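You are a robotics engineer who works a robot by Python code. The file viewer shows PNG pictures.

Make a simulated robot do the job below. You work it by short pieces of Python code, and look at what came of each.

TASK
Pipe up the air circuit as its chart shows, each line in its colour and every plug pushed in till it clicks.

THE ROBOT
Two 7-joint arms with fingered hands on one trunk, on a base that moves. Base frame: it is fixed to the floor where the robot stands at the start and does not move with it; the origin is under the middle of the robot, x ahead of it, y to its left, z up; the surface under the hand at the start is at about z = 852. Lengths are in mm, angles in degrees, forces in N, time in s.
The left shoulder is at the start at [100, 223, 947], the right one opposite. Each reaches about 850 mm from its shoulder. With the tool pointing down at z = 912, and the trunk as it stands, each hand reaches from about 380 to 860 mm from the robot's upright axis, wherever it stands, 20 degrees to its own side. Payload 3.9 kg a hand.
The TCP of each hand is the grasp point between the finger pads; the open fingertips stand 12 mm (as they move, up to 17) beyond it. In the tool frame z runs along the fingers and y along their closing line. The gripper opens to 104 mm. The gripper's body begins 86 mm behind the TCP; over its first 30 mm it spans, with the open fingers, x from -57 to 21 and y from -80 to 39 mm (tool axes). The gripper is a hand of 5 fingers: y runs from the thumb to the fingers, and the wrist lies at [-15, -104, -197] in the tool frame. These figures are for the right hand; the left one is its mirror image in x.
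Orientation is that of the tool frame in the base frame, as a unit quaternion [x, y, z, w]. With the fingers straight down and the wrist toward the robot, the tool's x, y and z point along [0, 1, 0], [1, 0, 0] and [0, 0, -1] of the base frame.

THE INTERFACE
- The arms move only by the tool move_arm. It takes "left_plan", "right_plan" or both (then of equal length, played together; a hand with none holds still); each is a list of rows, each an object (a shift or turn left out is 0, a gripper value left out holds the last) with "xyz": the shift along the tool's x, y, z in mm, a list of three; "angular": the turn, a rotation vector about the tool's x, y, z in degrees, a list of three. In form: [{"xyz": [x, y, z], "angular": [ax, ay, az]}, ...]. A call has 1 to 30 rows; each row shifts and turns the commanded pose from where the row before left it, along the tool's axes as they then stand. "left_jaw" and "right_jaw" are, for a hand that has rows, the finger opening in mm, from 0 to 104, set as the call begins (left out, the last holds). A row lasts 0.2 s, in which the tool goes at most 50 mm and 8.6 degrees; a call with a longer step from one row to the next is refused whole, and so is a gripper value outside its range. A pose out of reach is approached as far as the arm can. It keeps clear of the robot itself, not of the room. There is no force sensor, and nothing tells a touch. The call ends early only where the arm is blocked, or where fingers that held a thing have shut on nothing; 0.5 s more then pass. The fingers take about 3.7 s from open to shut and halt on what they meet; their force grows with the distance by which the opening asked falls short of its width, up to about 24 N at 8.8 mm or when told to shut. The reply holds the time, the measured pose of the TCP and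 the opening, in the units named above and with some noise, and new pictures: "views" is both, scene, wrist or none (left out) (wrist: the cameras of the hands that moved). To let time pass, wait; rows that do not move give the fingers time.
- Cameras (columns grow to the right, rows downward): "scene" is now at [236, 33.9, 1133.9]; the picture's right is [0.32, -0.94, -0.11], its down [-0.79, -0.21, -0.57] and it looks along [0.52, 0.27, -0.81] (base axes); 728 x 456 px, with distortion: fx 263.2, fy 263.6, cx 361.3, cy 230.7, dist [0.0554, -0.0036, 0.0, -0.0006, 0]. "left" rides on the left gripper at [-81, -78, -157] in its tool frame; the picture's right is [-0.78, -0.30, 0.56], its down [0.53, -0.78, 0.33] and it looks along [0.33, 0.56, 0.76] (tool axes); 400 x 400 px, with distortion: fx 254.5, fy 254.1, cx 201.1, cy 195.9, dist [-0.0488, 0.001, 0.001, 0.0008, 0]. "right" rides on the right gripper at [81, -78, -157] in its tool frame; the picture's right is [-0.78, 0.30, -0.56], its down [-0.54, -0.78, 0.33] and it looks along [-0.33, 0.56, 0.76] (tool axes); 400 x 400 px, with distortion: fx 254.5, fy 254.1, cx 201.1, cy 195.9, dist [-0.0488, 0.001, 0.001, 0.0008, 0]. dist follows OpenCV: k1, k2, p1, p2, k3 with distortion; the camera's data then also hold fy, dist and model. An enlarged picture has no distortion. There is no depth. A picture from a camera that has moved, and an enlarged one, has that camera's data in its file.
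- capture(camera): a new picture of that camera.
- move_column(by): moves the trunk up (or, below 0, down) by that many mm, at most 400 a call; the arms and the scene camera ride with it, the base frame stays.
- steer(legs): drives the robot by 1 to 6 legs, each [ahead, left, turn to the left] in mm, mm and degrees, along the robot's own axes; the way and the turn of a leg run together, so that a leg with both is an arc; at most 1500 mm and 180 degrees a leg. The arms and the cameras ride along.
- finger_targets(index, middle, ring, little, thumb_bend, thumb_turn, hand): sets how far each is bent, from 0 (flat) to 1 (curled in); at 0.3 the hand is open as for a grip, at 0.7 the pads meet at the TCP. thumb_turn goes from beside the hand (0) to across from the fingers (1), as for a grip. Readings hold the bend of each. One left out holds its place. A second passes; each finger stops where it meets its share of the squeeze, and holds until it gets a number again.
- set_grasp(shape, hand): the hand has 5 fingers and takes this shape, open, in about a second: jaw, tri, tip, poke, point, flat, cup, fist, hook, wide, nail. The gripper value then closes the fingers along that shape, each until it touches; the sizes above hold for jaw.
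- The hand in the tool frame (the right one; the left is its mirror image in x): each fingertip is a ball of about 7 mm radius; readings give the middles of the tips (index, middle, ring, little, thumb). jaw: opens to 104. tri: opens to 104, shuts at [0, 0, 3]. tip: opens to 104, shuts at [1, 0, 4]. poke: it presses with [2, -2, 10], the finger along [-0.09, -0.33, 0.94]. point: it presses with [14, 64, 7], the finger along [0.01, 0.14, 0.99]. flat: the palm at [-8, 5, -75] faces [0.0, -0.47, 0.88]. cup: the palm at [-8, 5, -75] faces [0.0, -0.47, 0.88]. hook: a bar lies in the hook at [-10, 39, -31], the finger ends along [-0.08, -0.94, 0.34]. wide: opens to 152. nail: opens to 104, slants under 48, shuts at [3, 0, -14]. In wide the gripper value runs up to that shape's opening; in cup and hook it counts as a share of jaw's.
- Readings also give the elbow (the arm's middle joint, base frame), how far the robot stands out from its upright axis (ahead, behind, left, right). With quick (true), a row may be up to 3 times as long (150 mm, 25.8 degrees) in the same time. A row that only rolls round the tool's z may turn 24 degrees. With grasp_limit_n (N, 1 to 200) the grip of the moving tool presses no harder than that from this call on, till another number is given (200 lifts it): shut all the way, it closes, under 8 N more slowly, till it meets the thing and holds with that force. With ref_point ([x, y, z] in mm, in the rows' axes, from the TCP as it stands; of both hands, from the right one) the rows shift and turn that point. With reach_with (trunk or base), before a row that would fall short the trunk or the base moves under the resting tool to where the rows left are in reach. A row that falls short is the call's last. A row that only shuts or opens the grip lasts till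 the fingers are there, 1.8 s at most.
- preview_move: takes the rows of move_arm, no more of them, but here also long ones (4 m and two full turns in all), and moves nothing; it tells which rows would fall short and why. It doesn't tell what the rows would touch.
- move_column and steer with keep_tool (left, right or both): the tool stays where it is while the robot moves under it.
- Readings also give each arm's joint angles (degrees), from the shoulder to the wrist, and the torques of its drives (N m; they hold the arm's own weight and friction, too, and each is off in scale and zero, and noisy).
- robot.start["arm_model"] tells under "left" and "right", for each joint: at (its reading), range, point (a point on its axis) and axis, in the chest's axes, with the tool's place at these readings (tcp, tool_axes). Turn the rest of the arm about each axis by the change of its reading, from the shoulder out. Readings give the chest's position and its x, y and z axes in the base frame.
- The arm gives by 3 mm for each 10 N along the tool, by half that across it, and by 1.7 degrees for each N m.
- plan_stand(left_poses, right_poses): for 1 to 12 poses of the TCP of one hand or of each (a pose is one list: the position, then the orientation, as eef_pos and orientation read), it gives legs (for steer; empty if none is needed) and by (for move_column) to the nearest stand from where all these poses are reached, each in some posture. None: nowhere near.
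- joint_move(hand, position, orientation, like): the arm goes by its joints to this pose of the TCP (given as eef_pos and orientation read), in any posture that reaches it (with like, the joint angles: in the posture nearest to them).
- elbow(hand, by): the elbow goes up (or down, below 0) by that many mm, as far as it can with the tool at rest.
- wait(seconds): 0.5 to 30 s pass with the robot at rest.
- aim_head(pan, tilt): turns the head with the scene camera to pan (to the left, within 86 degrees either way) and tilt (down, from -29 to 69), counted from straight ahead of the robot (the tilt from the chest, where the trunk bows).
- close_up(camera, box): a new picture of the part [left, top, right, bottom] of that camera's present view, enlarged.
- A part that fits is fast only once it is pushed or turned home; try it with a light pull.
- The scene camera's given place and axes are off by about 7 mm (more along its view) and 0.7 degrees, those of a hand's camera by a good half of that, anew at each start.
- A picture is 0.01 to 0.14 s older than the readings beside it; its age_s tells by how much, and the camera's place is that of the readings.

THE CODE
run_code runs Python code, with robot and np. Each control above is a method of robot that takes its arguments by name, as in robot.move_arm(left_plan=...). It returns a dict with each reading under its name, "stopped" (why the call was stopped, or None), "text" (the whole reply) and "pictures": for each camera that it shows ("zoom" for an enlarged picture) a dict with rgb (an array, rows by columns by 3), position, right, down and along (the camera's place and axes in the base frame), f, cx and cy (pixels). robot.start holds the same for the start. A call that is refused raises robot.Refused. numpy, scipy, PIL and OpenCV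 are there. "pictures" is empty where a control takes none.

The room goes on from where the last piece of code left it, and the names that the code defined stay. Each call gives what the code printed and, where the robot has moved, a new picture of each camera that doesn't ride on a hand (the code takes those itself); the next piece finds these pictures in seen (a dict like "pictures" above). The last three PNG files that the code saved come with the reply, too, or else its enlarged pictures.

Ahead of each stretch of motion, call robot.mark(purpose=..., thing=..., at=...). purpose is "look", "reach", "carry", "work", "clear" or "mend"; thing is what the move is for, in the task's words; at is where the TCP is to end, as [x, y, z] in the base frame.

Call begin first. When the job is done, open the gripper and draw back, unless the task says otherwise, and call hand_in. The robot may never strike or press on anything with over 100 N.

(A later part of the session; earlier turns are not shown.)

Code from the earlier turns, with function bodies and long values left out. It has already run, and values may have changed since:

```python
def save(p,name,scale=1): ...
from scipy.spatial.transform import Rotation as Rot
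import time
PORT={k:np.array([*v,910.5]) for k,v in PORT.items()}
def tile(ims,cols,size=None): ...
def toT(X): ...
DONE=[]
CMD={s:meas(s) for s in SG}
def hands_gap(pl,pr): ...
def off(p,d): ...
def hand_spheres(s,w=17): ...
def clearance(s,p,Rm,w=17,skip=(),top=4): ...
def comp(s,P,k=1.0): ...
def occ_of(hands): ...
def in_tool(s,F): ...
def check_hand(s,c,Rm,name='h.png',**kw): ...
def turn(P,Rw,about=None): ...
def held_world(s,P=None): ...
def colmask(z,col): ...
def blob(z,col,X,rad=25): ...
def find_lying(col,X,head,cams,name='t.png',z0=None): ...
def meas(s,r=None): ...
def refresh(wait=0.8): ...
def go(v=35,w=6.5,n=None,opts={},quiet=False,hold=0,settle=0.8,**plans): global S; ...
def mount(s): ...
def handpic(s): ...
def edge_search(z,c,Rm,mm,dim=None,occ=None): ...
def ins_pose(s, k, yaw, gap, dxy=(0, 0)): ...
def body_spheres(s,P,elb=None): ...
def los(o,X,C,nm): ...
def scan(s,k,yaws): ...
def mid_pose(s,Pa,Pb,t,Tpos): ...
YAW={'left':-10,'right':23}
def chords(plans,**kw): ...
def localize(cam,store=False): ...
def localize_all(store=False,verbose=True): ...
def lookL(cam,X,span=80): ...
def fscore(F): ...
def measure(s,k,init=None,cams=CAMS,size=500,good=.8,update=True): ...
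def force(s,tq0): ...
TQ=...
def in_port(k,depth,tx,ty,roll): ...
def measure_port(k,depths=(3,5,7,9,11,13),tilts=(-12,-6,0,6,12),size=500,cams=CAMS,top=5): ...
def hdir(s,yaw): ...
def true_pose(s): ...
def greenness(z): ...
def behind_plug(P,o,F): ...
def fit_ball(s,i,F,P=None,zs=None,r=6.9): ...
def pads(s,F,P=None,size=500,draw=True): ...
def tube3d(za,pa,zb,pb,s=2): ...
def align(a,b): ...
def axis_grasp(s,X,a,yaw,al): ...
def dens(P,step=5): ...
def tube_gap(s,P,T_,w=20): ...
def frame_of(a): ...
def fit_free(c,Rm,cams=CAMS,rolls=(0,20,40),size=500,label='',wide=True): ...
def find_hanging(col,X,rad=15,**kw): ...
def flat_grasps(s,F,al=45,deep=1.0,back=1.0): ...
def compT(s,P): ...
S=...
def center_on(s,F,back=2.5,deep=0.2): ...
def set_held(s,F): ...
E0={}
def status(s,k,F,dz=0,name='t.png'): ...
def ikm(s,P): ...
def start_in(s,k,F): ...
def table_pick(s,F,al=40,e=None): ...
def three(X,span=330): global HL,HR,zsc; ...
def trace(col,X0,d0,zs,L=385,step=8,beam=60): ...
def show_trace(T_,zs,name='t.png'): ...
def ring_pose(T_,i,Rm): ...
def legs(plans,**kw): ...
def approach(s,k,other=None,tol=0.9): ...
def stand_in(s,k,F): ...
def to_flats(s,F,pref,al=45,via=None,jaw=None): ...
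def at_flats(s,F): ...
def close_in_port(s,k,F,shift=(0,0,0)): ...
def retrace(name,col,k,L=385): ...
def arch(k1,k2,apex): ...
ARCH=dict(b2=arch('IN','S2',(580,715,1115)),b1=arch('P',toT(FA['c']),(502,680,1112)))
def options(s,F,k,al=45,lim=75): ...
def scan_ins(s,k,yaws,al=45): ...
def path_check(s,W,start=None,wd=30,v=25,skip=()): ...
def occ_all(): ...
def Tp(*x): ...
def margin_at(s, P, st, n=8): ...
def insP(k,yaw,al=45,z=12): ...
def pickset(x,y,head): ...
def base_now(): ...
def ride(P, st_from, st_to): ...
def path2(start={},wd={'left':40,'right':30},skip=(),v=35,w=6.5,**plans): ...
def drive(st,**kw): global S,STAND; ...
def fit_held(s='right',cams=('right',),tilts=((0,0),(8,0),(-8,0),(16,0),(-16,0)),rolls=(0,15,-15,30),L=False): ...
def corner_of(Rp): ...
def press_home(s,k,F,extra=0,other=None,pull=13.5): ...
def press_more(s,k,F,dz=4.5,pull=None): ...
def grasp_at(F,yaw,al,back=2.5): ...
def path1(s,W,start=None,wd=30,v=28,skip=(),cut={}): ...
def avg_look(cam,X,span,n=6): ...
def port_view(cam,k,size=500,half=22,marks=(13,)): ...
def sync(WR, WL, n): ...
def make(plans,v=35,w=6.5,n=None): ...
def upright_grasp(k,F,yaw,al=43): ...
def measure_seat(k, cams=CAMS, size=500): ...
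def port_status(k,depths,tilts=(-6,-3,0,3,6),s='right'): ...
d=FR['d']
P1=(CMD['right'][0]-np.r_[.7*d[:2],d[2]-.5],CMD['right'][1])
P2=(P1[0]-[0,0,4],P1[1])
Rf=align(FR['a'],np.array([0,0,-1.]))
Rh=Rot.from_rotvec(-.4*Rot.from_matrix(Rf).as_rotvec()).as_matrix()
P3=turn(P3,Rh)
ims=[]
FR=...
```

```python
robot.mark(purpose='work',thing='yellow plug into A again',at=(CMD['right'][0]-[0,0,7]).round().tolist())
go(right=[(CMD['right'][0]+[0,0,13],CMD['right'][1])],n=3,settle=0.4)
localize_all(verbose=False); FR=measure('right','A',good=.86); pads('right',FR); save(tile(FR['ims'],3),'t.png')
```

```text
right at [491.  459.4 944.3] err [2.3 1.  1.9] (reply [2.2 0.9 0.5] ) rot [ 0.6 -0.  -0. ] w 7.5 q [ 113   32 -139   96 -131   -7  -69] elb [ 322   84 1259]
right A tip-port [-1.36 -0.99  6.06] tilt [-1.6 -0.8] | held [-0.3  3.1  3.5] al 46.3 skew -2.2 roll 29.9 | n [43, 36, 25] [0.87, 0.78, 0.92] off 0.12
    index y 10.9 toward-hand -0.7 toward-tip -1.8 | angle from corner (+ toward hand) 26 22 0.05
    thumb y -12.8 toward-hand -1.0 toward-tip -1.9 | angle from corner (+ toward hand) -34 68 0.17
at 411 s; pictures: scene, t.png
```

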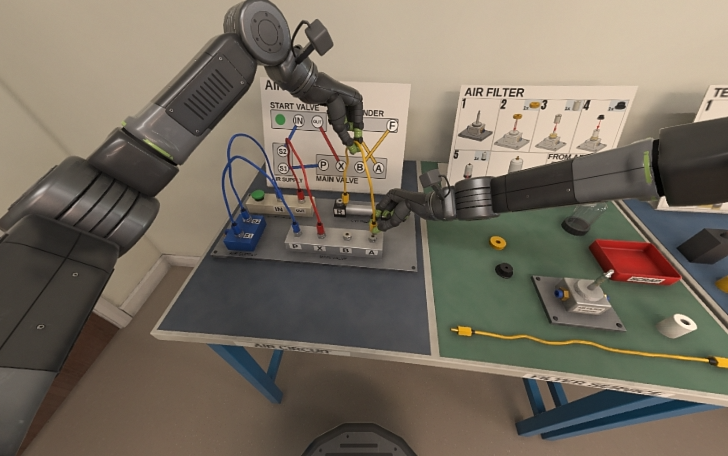

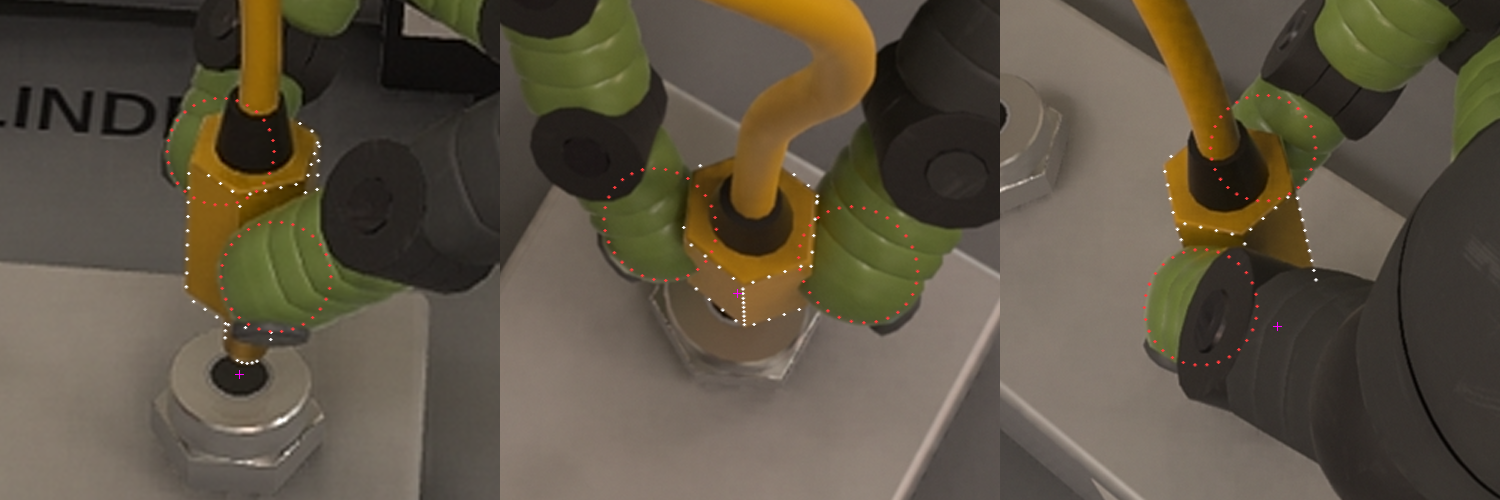

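```python
def hover(k,F,s='right',tol=.9,other=None):
    for i in range(3):
        d=F['d']
        if np.linalg.norm(d[:2])<tol and d[2]<4: break
        pl={s:[(CMD[s][0]-np.r_[.85*d[:2],max(d[2]-2.2,0)],CMD[s][1])]}
        if other is not None and i==0: pl['left']=[other]
        go(**pl,n=2+(len(pl)>1),settle=0.4,quiet=True); localize_all(verbose=False); F=measure(s,k,good=.85)
    F['ok']=np.linalg.norm(F['d'][:2])<tol and fscore(F)>=.66; save(tile(F['ims'],3),'t.png'); return F
def seat(k,F,s='right',other=None):
    TQ[s]=np.array(S[s+'_joint torques']); E0[s]=true_pose(s)[0]-CMD[s][0]; p,Rm=CMD[s]; d=F['d']; rel0=(F['c']-p)[2]
    robot.mark(purpose='work',thing='plug into '+k,at=(p-d-[0,0,13.5]).round().tolist())
    go(**{s:[(p-np.r_[.7*d[:2],max(d[2]-1,0.3)],Rm),(p-np.r_[.7*d[:2],d[2]+6],Rm)]},n=5,settle=0.2,quiet=True)
    F=port_status(k,(-1,1,3,4,5,6),tilts=(-4,0,4)); ims=F['ims']; F['ok']=False; F['rel0']=rel0
    if F['d'][2]>-2.5 or np.abs(F['d'][:2]).max()>1.6: save(tile(ims,3),'t.png'); return F
    return push_pull(k,F,rel0,other,ims)
def push_pull(k,F,rel0,other=None,ims=[],s='right',over=11):
    p,Rm=CMD[s]; e=np.r_[np.clip(PORT[k][:2]-F['c'][:2],-2.5,2.5),0]; zc=PORT[k][2]+25-13.7-rel0
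    pl={s:[(p+e-[0,0,4],Rm),(np.r_[(p+e)[:2]-[.5,0],zc-over],Rm)]}
    if other is not None: pl['left']=[other]
    go(**pl,n=7,opts=dict(grasp_limit_n=24) if other is None else {},settle=0.1,quiet=True)
    F=port_status(k,(8,10,12,13,14),tilts=(-3,0,3)); x=measure_seat(k); ims=ims+F['ims']; F['ok']=False; F['rel0']=rel0
    if x[0]>12.1:
        go(**{s:[(np.r_[CMD[s][0][:2]+[.5,0],zc+2.3],Rm)]},n=4,settle=0.2,quiet=True)
        F=port_status(k,(10,12,13,14),tilts=(-3,0,3)); x=measure_seat(k); ims=ims+F['ims'][1:]+[port_view('scene',k)]; F['ok']=x[0]>12.1; F['rel0']=rel0
    save(tile(ims,3),'t.png',.8); return F
FR=hover('A',FR)
if FR['ok']: FR=seat('A',FR)
print(FR['ok'])
```

```text
right A tip-port [-1.34  0.55  3.08] tilt [-4.3 -1.4] | held [0.8 3.6 3.5] al 47.0 skew -4.9 roll 26.5 | n [47, 38, 27] [0.93, 0.78, 0.9] off 0.17
right A tip-port [1.03 0.06 1.05] tilt [-1.9 -1. ] | held [-0.1  3.6  4.1] al 46.3 skew -2.6 roll 28.4 | n [48, 39, 32] [0.9, 0.78, 0.88] off 0.11
right A tip-port [-1.66  0.85  1.76] tilt [-4.7 -1.1] | held [1.1 3.5 4.4] al 47.4 skew -5.1 roll 24.6 | n [50, 39, 31] [0.89, 0.77, 0.91] off 0.12
False
at 432 s; pictures: scene, t.png
```

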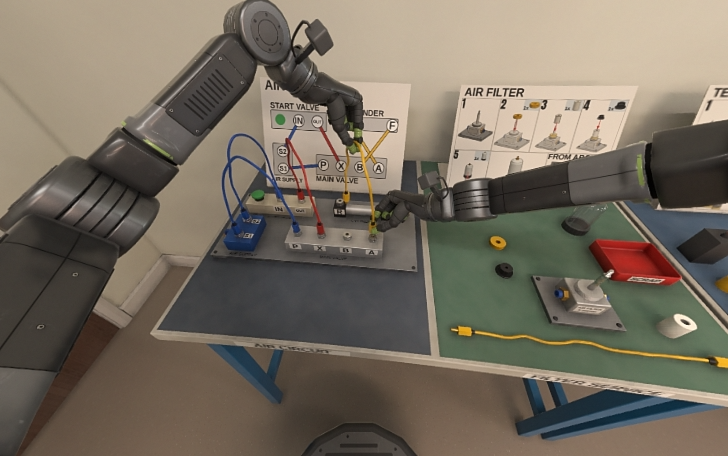

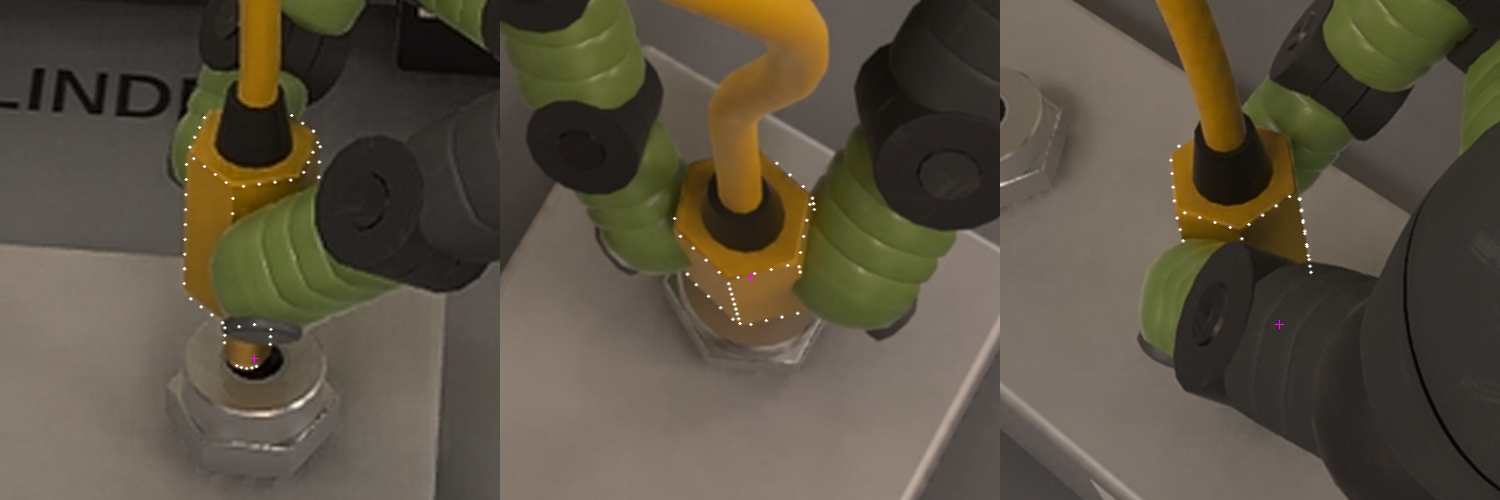

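```python
for i in range(4):
    time.sleep(.3); localize_all(verbose=False); FR=measure('right','A',good=.85)
print(S['right_bend'],S['right_fingertips'])
```

```text
right A tip-port [-0.05  0.59  1.15] tilt [-1.9 -0.8] | held [0.3 3.6 4.4] al 46.5 skew -2.4 roll 28.2 | n [48, 37, 25] [0.88, 0.78, 0.89] off 0.14
right A tip-port [-0.06  0.58  1.05] tilt [-1.9 -1. ] | held [0.3 3.7 4.6] al 46.3 skew -2.5 roll 28.3 | n [48, 37, 31] [0.89, 0.77, 0.91] off 0.18
right A tip-port [0.57 0.48 0.88] tilt [-0.8 -0.6] | held [-0.   3.7  4.5] al 46.2 skew -1.4 roll 28.8 | n [42, 37, 34] [0.88, 0.79, 0.89] off 0.14
right A tip-port [-1.41  0.81  1.67] tilt [-4.2 -1.3] | held [1.1 3.5 4.5] al 47.1 skew -4.7 roll 25.6 | n [49, 39, 31] [0.87, 0.79, 0.89] off 0.15
[0.66, 1.0, 1.0, 1.0, 0.67, 1.0] [[0.3, 10.5, 3.9], [-7.3, -2.1, -59.0], [-25.0, -4.3, -64.7], [-37.4, -4.2, -70.6], [1.9, -11.4, 2.7]]
at 455 s; pictures: 4083_zoom.png, 4085_zoom.png, 4087_zoom.png
```

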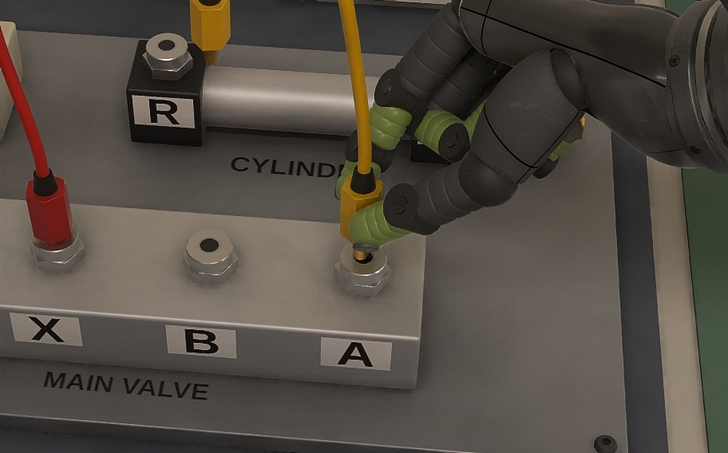

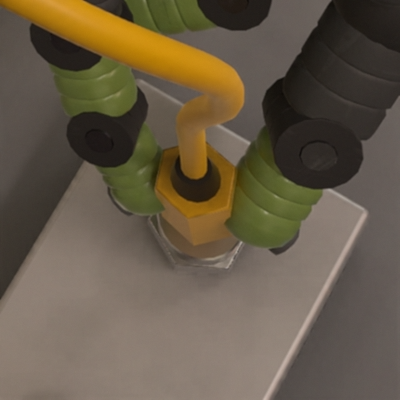

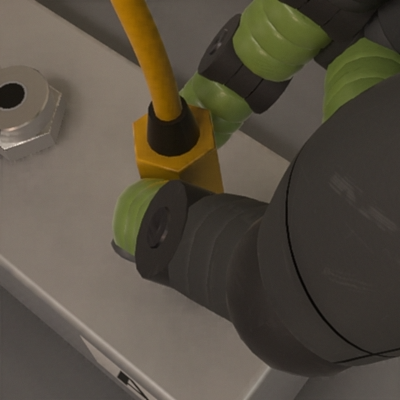

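```python
FR['d']=np.array([-.4,.7,1.2]); FR=seat('A',FR); print(FR['ok'])
```

```text
A tip-port [ 0.41  0.07 -4.06] tilt [-2.5 -0. ] corner heading(T) 48.2 n [37, 40, 33] [0.92, 0.81, 0.87]
    index y 10.9 toward-hand 0.1 toward-tip -0.6 | angle from corner (+ toward hand) 27 20 0.06
    thumb y -12.8 toward-hand -1.8 toward-tip -1.5 | angle from corner (+ toward hand) -34 70 0.17
    force [-1.3 -0.4 -2.8] give [ 0.2 -1.8  2.6] plug z - cmd z -1.0 centre [1.51 0.08]
A tip-port [ -0.94   1.24 -14.02] tilt [-2.   1.5] corner heading(T) 47.8 n [39, 43, 35] [0.94, 0.8, 0.8]
    index y 11.0 toward-hand 0.8 toward-tip -0.5 | angle from corner (+ toward hand) 30 21 0.04
    thumb y -12.4 toward-hand -1.6 toward-tip -1.0 | angle from corner (+ toward hand) -33 68 0.15
    force [ -1.1   2.  -16.2] give [ 1.8 -0.1  8.7] plug z - cmd z 8.2 centre [-0.06  0.59]
A depth 13.90 tilt -0.5 -1.0 score 0.78 [np.float64(13.9), np.float64(13.7), np.float64(13.2)] 3
A tip-port [  0.02   1.51 -13.74] tilt [0.8 2.5] corner heading(T) 50.2 n [32, 43, 27] [0.94, 0.82, 0.84]
    index y 10.9 toward-hand -0.2 toward-tip -1.5 | angle from corner (+ toward hand) 28 23 0.05
    thumb y -12.9 toward-hand -0.7 toward-tip -2.2 | angle from corner (+ toward hand) -32 65 0.16
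    force [-1.1  0.2  3.1] give [-0.3 -0.7 -0.6] plug z - cmd z -4.9 centre [-0.32  0.42]
A depth 13.70 tilt 1.0 0.0 score 0.80 [np.float64(13.8), np.float64(13.7), np.float64(13.7)] 3
True
at 459 s; pictures: scene, t.png
```

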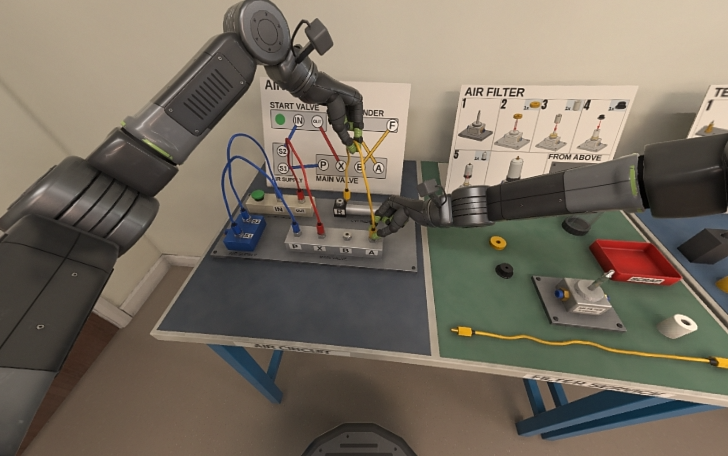

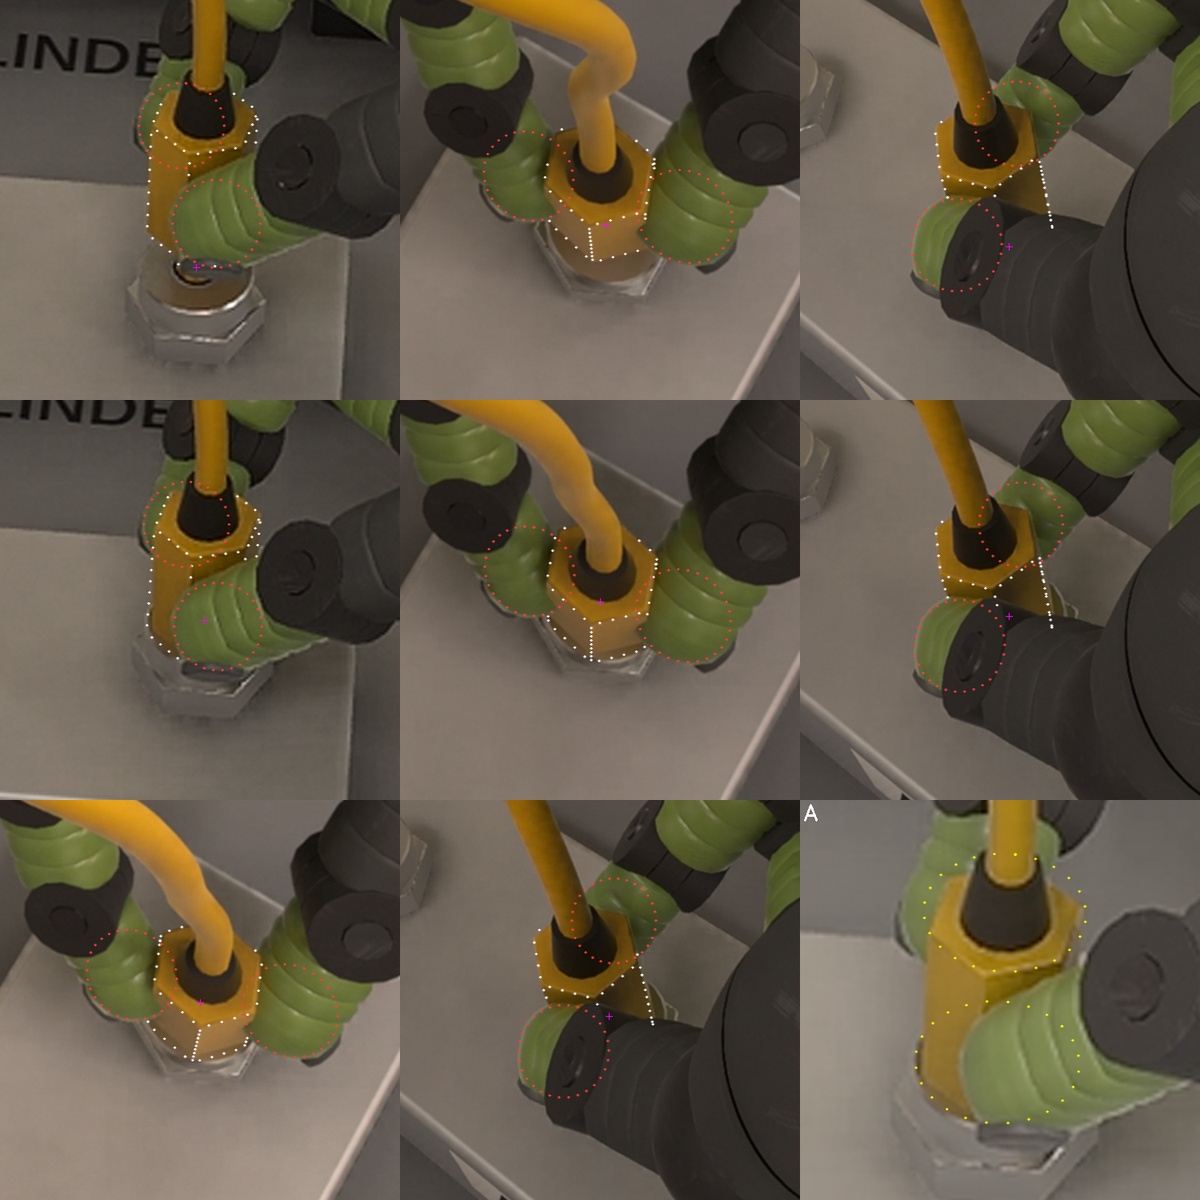

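```python
DONE.append('A')
FA=find_hanging('y',Tp(626,505,942),30); print('corner',corner_of(FA['R']))
ring=CMD['left'][0]-7*CMD['left'][1][:,2]; ARCH['y1']=arch('A',toT(FA['c']),toT(ring)); print(toT(ring))
for al in (37,42):
    for yw in (10,18,26):
        G=grasp_at(FA,yw,al); print(al,yw,hands_gap(CMD['left'],G),[(n,*tube_gap('right',G,T_[:len(T_)*2//3] if n=='y1' else T_,28)) for n,T_ in ARCH.items() if n in('r','y1')],clearance('right',*G,28,top=2),ikm('right',G),clearance('right',*insP('R',yw,al,14),28,skip=['R'],top=2))
for yw in (-15,-25): I=insP('X',yw,45,17); print(yw,ikm('right',I),clearance('right',*I,28,skip=['X'],top=3),tube_gap('right',I,ARCH['y1']),hands_gap(CMD['left'],I))
three(Tp(560,490,1000),380); save(tile(FA['ims'],3),'t.png')
```

```text
T [631.2 506.9 939.9] axis [ 0.05  0.01 -1.  ] n [80, 55, 80] [0.93, 0.92, 0.87] off 0.2
corner 52.56652542527107
[ 573.37  475.96 1111.58]
37 10 (36, 'index', 'cam') [('r', 96, 'thumb'), ('y1', 30, 'cam')] [('index/R', 29.8), ('little/cyl', 34.1)] [39, 48] [('little/cyl', 13.8), ('thumb/cyl', 19.8)]
37 18 (37, 'index', 'cam') [('r', 98, 'thumb'), ('y1', 41, 'cam')] [('index/R', 29.1), ('little/cyl', 34.5)] [14, 44] [('little/cyl', 14.1), ('thumb/cyl', 19.8)]
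37 26 (39, 'index', 'cam') [('r', 100, 'thumb'), ('y1', 52, 'cam')] [('index/R', 28.6), ('little/cyl', 34.8)] [None, 39] [('little/cyl', 15.8), ('index/cyl', 19.8)]
42 10 (27, 'index', 'cam') [('r', 95, 'thumb'), ('y1', 19, 'cam')] [('index/R', 29.9), ('thumb/R', 35.8)] [47, 31] [('little/cyl', 19.5), ('thumb/cyl', 19.9)]
42 18 (26, 'index', 'cam') [('r', 98, 'thumb'), ('y1', 29, 'cam')] [('index/R', 29.2), ('thumb/R', 36.6)] [20, 39] [('little/cyl', 19.6), ('index/cyl', 19.9)]
42 26 (27, 'index', 'cam') [('r', 100, 'thumb'), ('y1', 39, 'cam')] [('index/R', 28.7), ('thumb/R', 37.4)] [19, 40] [('index/cyl', 19.9), ('thumb/cyl', 19.9)]
-15 [8, 35] [('little/A', 13.4), ('little/B', 13.7), ('ring/B', 17.9)] (21, 'little') (99, 'thumb', 'index')
-25 [13, 36] [('little/B', 14.1), ('ring/B', 18.0), ('index/main', 22.9)] (35, 'little') (103, 'thumb', 'index')
at 459 s; pictures: z1.png, h.png, t.png
```

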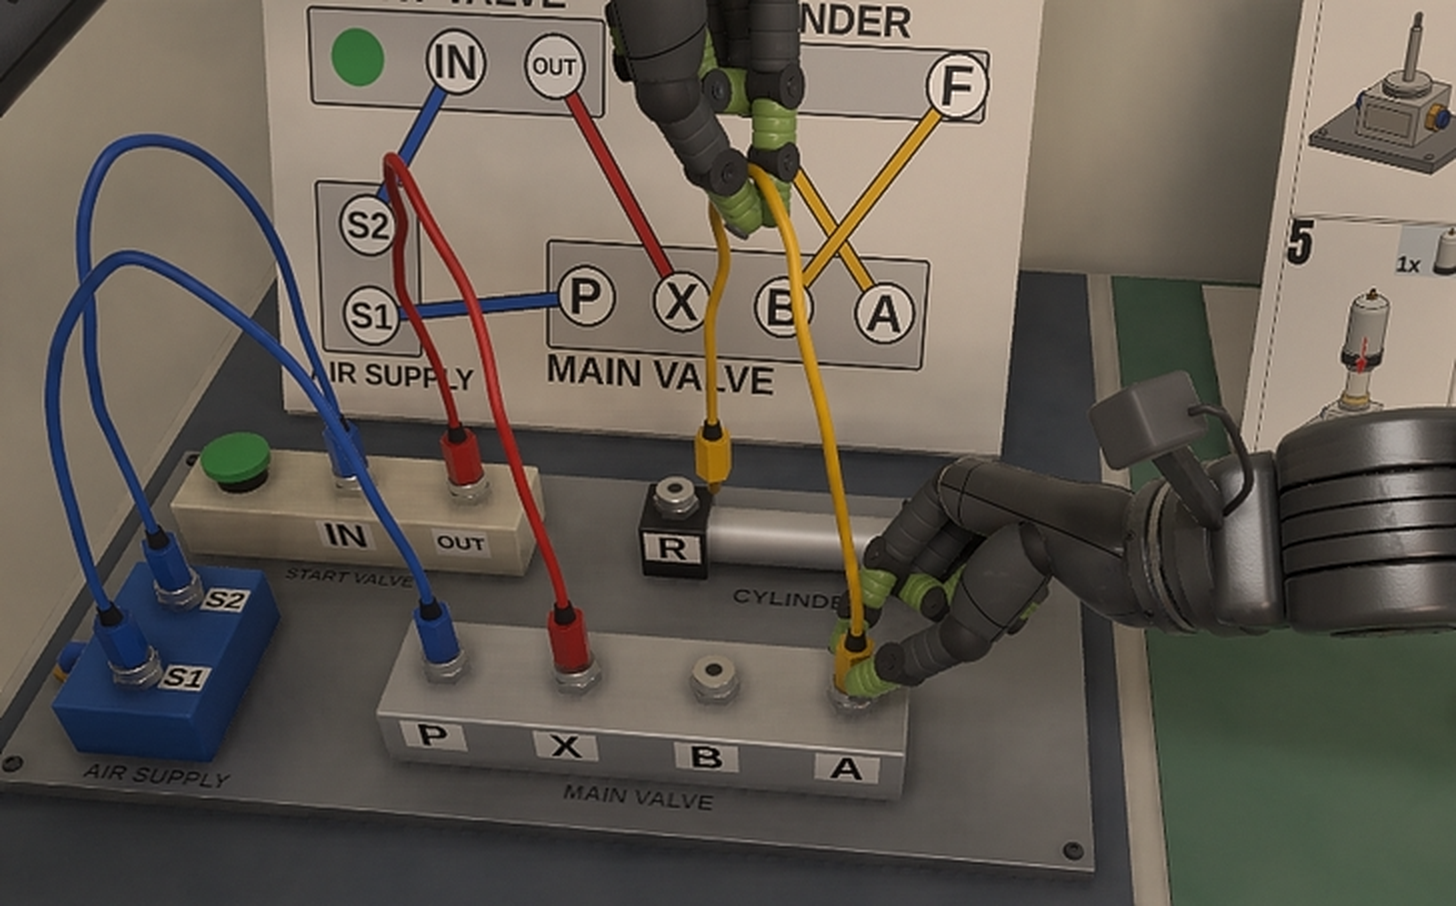

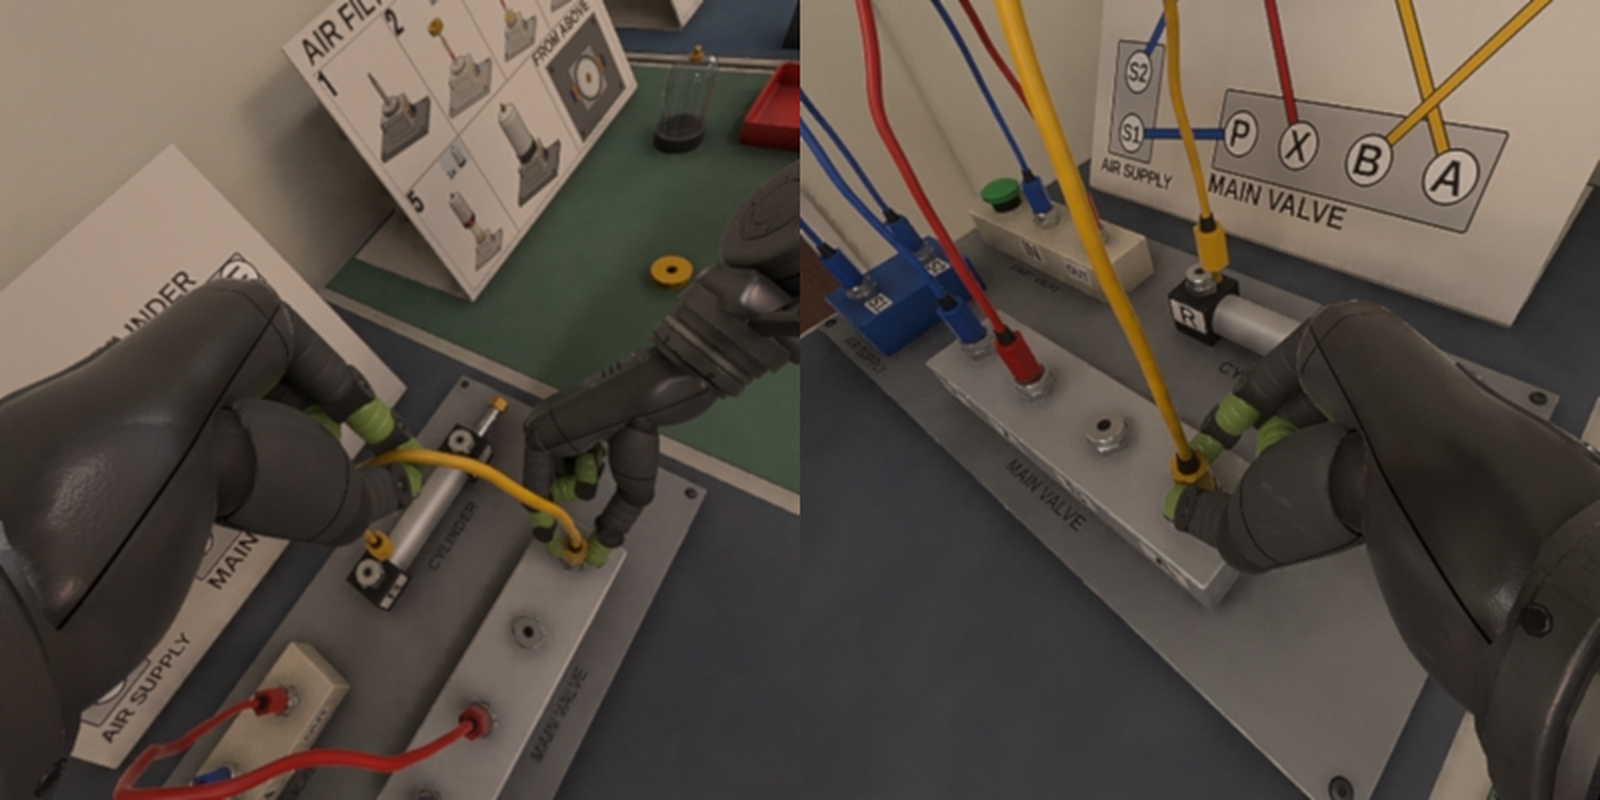

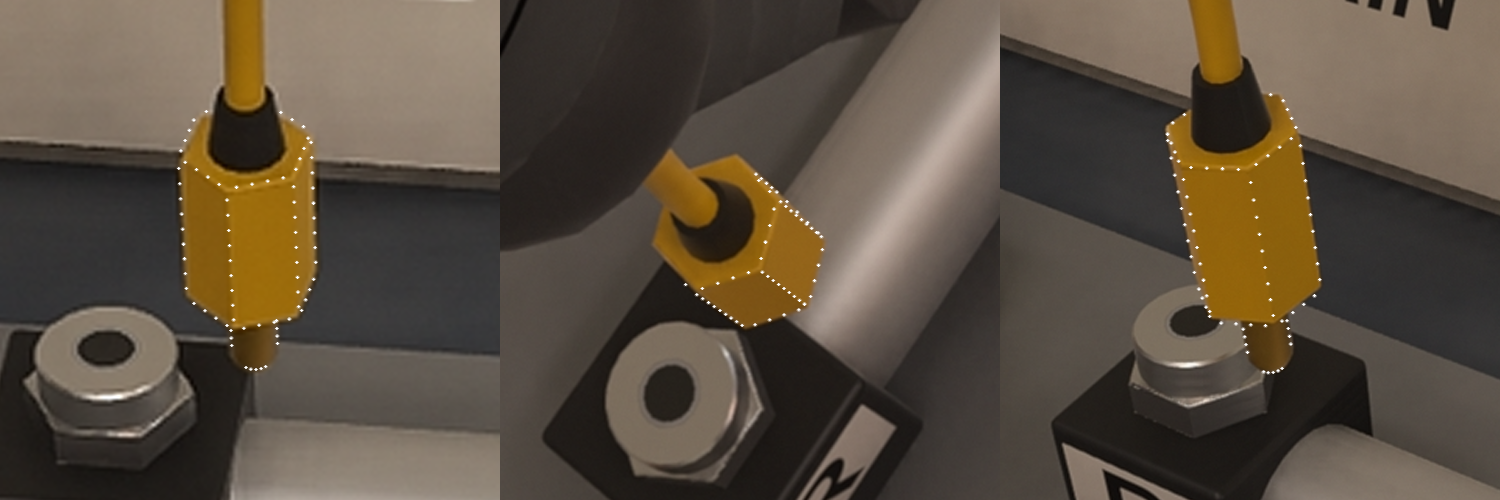

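```python
P0=off(CMD['right'],(0,0,-2)); YAW['right']=19.
G=grasp_at(FA,19,42); G=(G[0]-E0['right']-[-.5,0,1],G[1]); print(E0['right'])
W=[off(P0,26*hdir('right',22)+[0,0,10]),mid_pose('right',P0,G,.2,(562,398,950)),mid_pose('right',P0,G,.5,(615,420,955)),off(G,40*hdir('right',19)+[0,0,2]),G]
path1('right',W,P0,cut=dict(y1=.66))
```

```text
[3.   1.8  0.73]
every row is in reach
right 
0 [519. 416. 926.] [('index/A', 2.8), ('thumb/A', 10.2)] [('y1', 16, 'index')] 127
1 [529. 402. 934.] [('index/A', 15.2), ('thumb/A', 18.9)] [] 128
2 [552. 399. 947.] [('thumb/A', 21.6), ('index/A', 38.0)] [] 120
3 [578. 400. 952.] [('thumb/A', 31.7), ('index/F', 45.8)] [] 118
4 [602. 411. 954.] [('index/F', 40.1), ('ring/F', 45.7)] [] 114
5 [622. 427. 954.] [('little/F', 41.0), ('ring/F', 42.1)] [] 97
6 [637. 448. 949.] [('little/F', 32.7), ('ring/F', 36.5)] [] 75
7 [642. 473. 945.] [('little/F', 31.3), ('thumb/cyl', 38.3)] [] 51
8 [635. 493. 944.] [('index/R', 31.3), ('thumb/cyl', 37.5)] [] 34
9 [629. 502. 944.] [('index/R', 27.6), ('thumb/R', 38.0)] [] 29
at 459 s; pictures: scene
```

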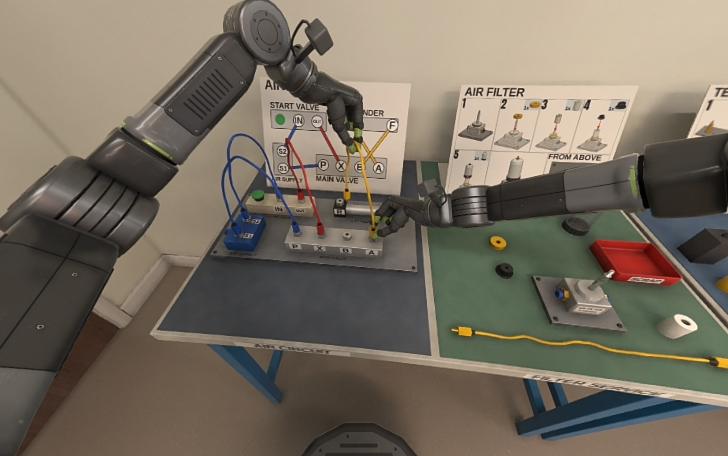

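```python
G=off(G,(0,1,0)); W[-1]=G
robot.mark(purpose='clear',thing='plug in A',at=W[0][0].round().tolist())
go(right=[P0],n=1,hold=2,opts=dict(right_jaw=30),settle=0,quiet=True)
robot.mark(purpose='reach',thing='yellow line, plug for R',at=G[0].round().tolist())
go(right=W,v=28)
FA=at_flats('right',FA); ims=FA['ims']; measure_seat('A')
def take(F):
    G2=center_on('right',F,back=2.5,deep=0); d=G2[0]-CMD['right'][0]; print('centre by',toT(d).round(1))
    if np.linalg.norm(d)>8 or fscore(F)<.7: return None
    if abs(d@F['hh'])>1.2 or abs(d[2])>2: go(right=[G2],n=1,hold=0,settle=0,quiet=True)
    go(right=[CMD['right']],n=1,opts=dict(right_jaw=0,grasp_limit_n=12),settle=0.3); localize_all(verbose=False)
    F=fit_free(F['c'],F['R'],rolls=(0,10,-10)); pads('right',F); set_held('right',F)
    F['ok']=abs(np.mean([(b-F['c'])@F['hh'] for b in F['balls']]))<2.3 and fscore(F)>.7 and abs(F['va'])>17; return F
FB=take(FA)
if FB: print(FB['ok']); save(tile(ims+FB['ims'],3),'t.png')
```

```text
right at [600.3 543.5 944.8] err [3.9 1.6 1.2] (reply [ 3.6  2.8 -0.7] ) rot [ 0.3 -0.1 -0.2] w 29.8 q [ 103   12 -140   61 -140  -20  -46] elb [ 349  194 1220]
 T [632.1 507.4 939.6] axis [ 0.06  0.01 -1.  ] n [48, 54, 72] [0.92, 0.82, 0.88] off 0.16
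    index y 23.1 toward-hand -0.2 toward-tip -2.4 | angle from corner (+ toward hand) -28 47 0.17
    thumb y -23.3 toward-hand -0.4 toward-tip -3.5 | angle from corner (+ toward hand) 27 88 0.25
    corner angle 27.9
A depth 13.10 tilt 1.0 0.5 score 0.83 [np.float64(13.1), np.float64(12.6), np.float64(14.1)] 2
centre by [ 0.2 -0.2 -0.4]
right at [600.3 543.4 944.7] err [3.9 1.5 1. ] (reply [ 3.5  2.7 -0.8] ) rot [ 0.3 -0.1 -0.2] w 9.8 q [ 103   12 -140   61 -140  -20  -46] elb [ 349  194 1220]
 T [632.3 507.2 940.3] axis [ 0.06  0.02 -1.  ] n [48, 30, 35] [0.85, 0.91, 0.94] off 0.24
    index y 11.0 toward-hand -0.6 toward-tip -2.3 | angle from corner (+ toward hand) -29 14 0.04
    thumb y -13.7 toward-hand -0.1 toward-tip -2.9 | angle from corner (+ toward hand) 26 72 0.21
True
at 465 s; pictures: scene, t.png
```

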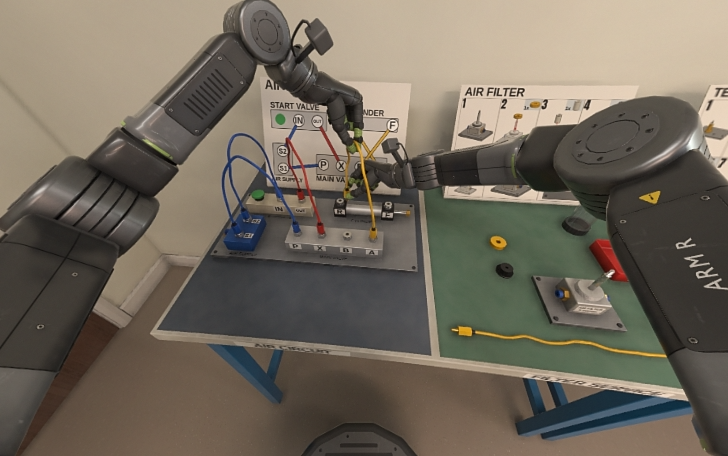

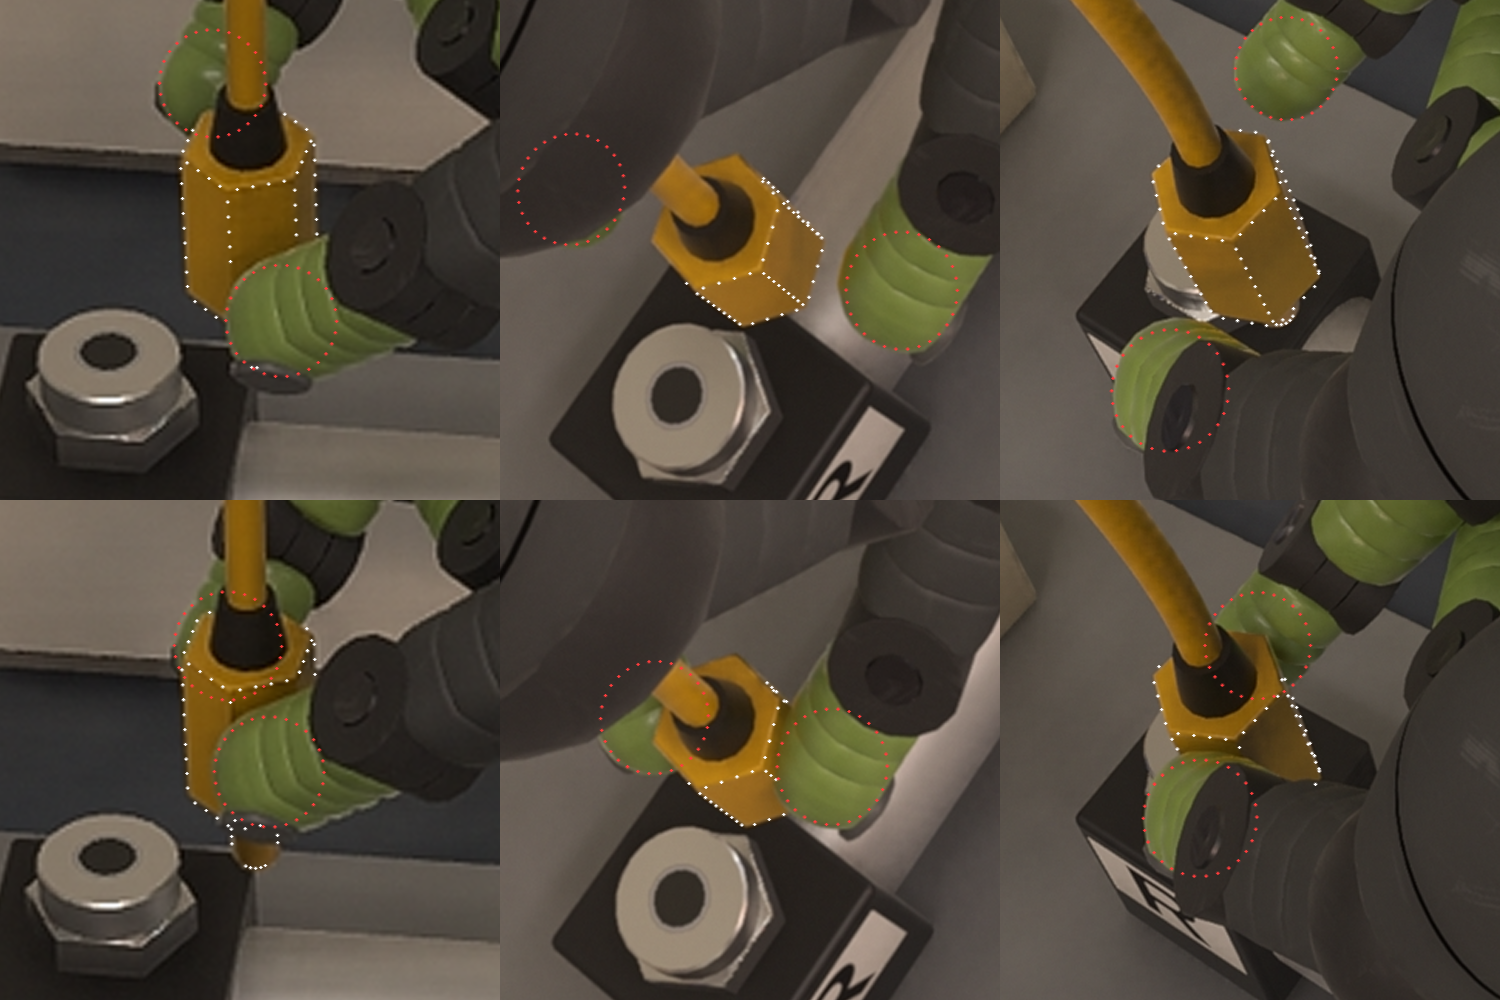

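```python
I=ins_pose('right','R',19,6); LT=(Tp(584,498,1084),CMD['left'][1]); print(hands_gap(LT,I),hands_gap(LT,off(I,(0,0,-20))),tube_gap('left',LT,ARCH['r']))
robot.mark(purpose='carry',thing='yellow plug to R',at=I[0].round().tolist())
go(right=[mid_pose('right',CMD['right'],I,.6,toT(I[0])+[-3,-9,3]),I],left=[LT],n=5,settle=0.2)
localize_all(verbose=False); FR=measure('right','R')
d=FR['d']; go(right=[(CMD['right'][0]-np.r_[.85*d[:2],d[2]-2.2],CMD['right'][1])],n=2,opts=dict(grasp_limit_n=21),settle=.4,quiet=True)
localize_all(verbose=False); FR=measure('right','R'); FR=hover('R',FR)
if FR['ok']: FR=seat('R',FR)
print(FR['ok'])
```

```text
(28, 'index', 'cam') (25, 'index', 'cam') (55, 'thumb')
right at [604.9 564.4 944.9] err [2.3 0.7 1.6] (reply [2.5 1.4 0.6] ) rot [ 0.7  0.  -0.2] w 9.8 q [ 102    5 -144   53 -144  -25  -33] elb [ 350  230 1214]
left at [ 551.6  536.  1086.4] err [0.2 2.1 2.4] (reply [0.8 1.1 0.6] ) rot [-0.2 -0.4  0.2] w 0.0 q [ 85  19 -56  64  86 -77   6] elb [ 245  779 1148]
right R tip-port [-3.4  -0.35  7.28] tilt [-4.5 -0.9] | held [0.6 2.6 4.2] al 43.3 skew -3.3 roll -27.8 | n [56, 15, 37] [0.82, 0.74, 0.95] off 0.13
right R tip-port [ 1.16 -0.23  2.17] tilt [-2.8 -2.1] | held [0.6 3.6 4.2] al 41.6 skew -2.1 roll -25.6 | n [52, 10, 34] [0.86, 0.94, 0.97] off 0.2
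right R tip-port [-0.38  0.21  3.14] tilt [-2.4 -1.5] | held [1.5 2.9 3.7] al 41.9 skew -1.6 roll -26.7 | n [51, 13, 33] [0.87, 0.9, 0.87] off 0.31
R tip-port [-1.9   0.73 -0.09] tilt [-0.5  1.9] corner heading(T) 49.9 n [45, 26, 36] [0.84, 0.75, 0.78]
    index y 12.5 toward-hand -0.3 toward-tip 0.3 | angle from corner (+ toward hand) -30 14 0.05
    thumb y -12.7 toward-hand -0.0 toward-tip -1.1 | angle from corner (+ toward hand) 29 72 0.45
    force [-0.5 -0.2 -3.3] give [-2.   0.   2.4] plug z - cmd z 4.5 centre [-1.66 -0.09]
False
at 482 s; pictures: scene, t.png
```

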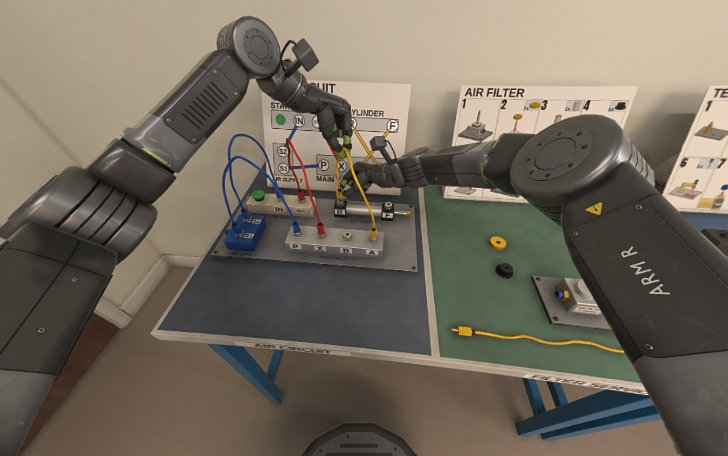

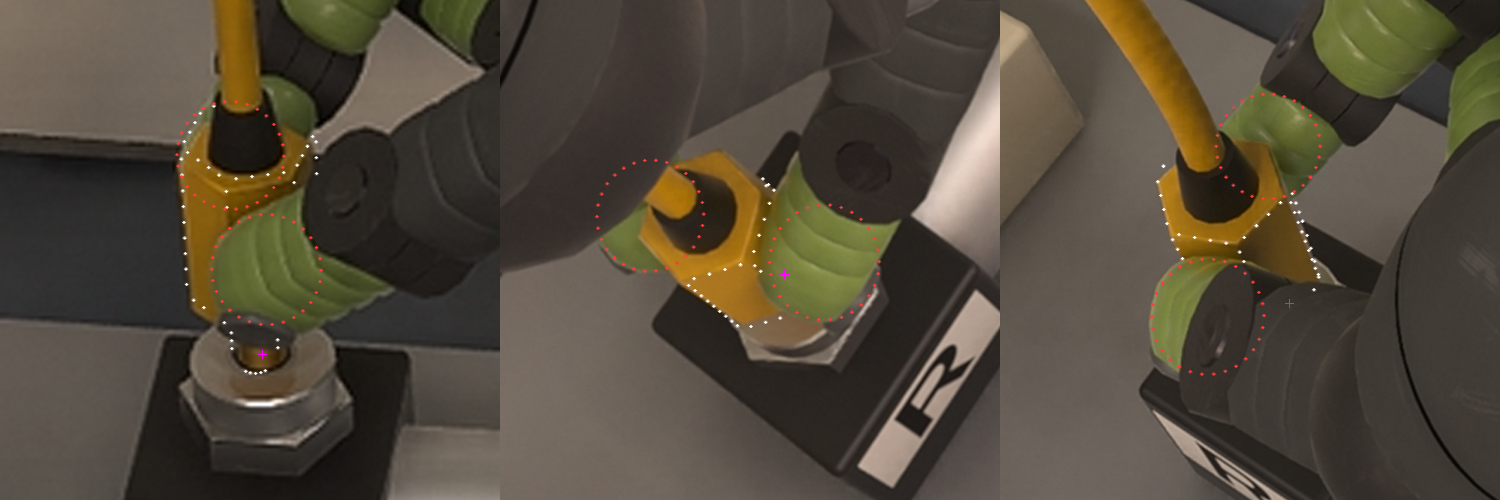

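```python
rel0=FR['rel0']
FR=port_status('R',(3,4,5),tilts=(-3,0,3)); save(tile(FR['ims']+[port_view('scene','R')],4),'t.png'); print(rel0)
```

```text
R tip-port [-0.65 -0.13 -2.44] tilt [ 0.9 -0.8] corner heading(T) 51.6 n [42, 23, 34] [0.83, 0.74, 0.74]
    index y 11.9 toward-hand -0.2 toward-tip -1.9 | angle from corner (+ toward hand) -28 14 0.04
    thumb y -13.1 toward-hand 0.1 toward-tip -3.4 | angle from corner (+ toward hand) 28 73 0.48
    force [-0.5 -0.2 -3.3] give [-2.   0.   2.4] plug z - cmd z 2.1 centre [-1.06  0.21]
-1.4683729038224556
at 482 s; pictures: t.png
```

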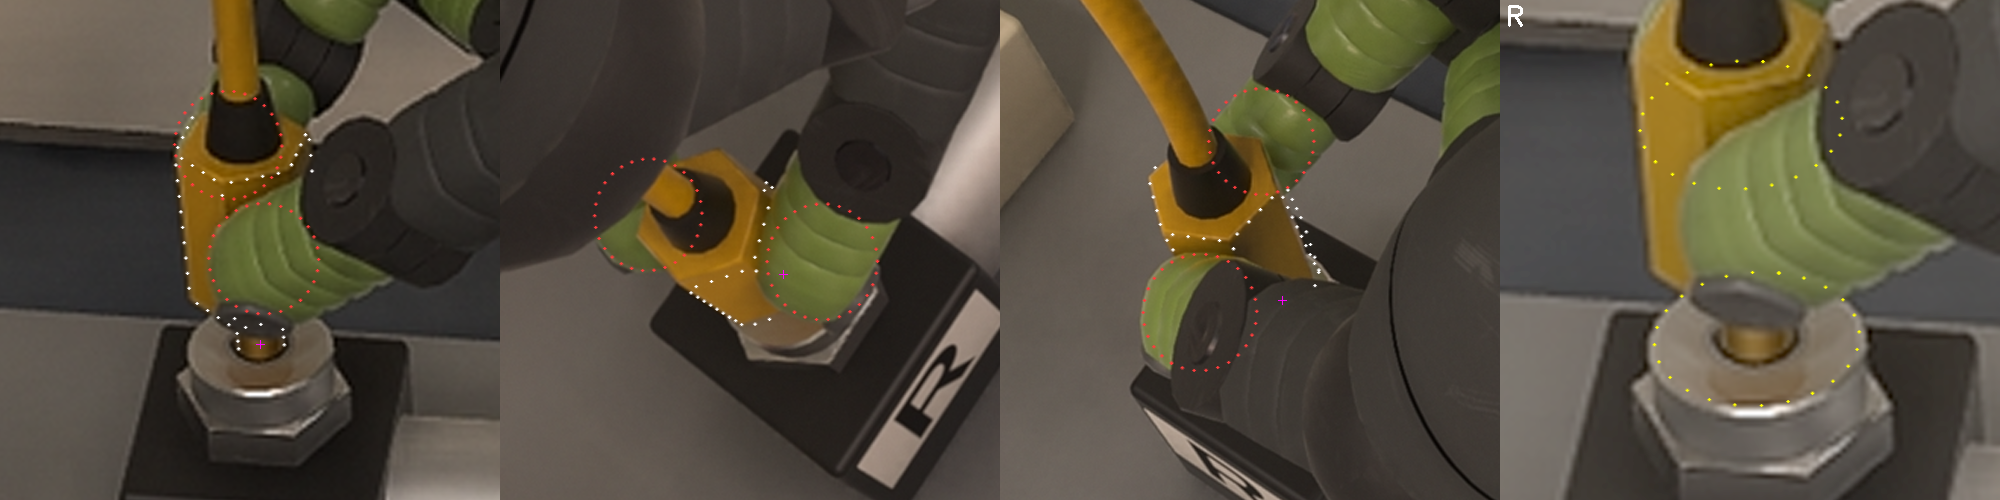

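```python
FR=push_pull('R',FR,-1.8); print(FR['ok'])
```

```text
R tip-port [-0.56 -0.41 -8.4 ] tilt [-5.2 -3. ] corner heading(T) 44.2 n [41, 20, 36] [0.83, 0.9, 0.82]
    index y 10.5 toward-hand 0.4 toward-tip -0.6 | angle from corner (+ toward hand) 28 0 0
    thumb y -12.9 toward-hand -1.3 toward-tip -1.6 | angle from corner (+ toward hand) -31 73 0.26
    force [  2.9   3.3 -18.9] give [ 2.2 -1.2 13. ] plug z - cmd z 14.4 centre [1.72 0.88]
R depth 8.40 tilt -5.0 -3.0 score 0.79 [np.float64(8.4), np.float64(8.2), np.float64(16.2)] 3
False
at 484 s; pictures: scene, t.png
```

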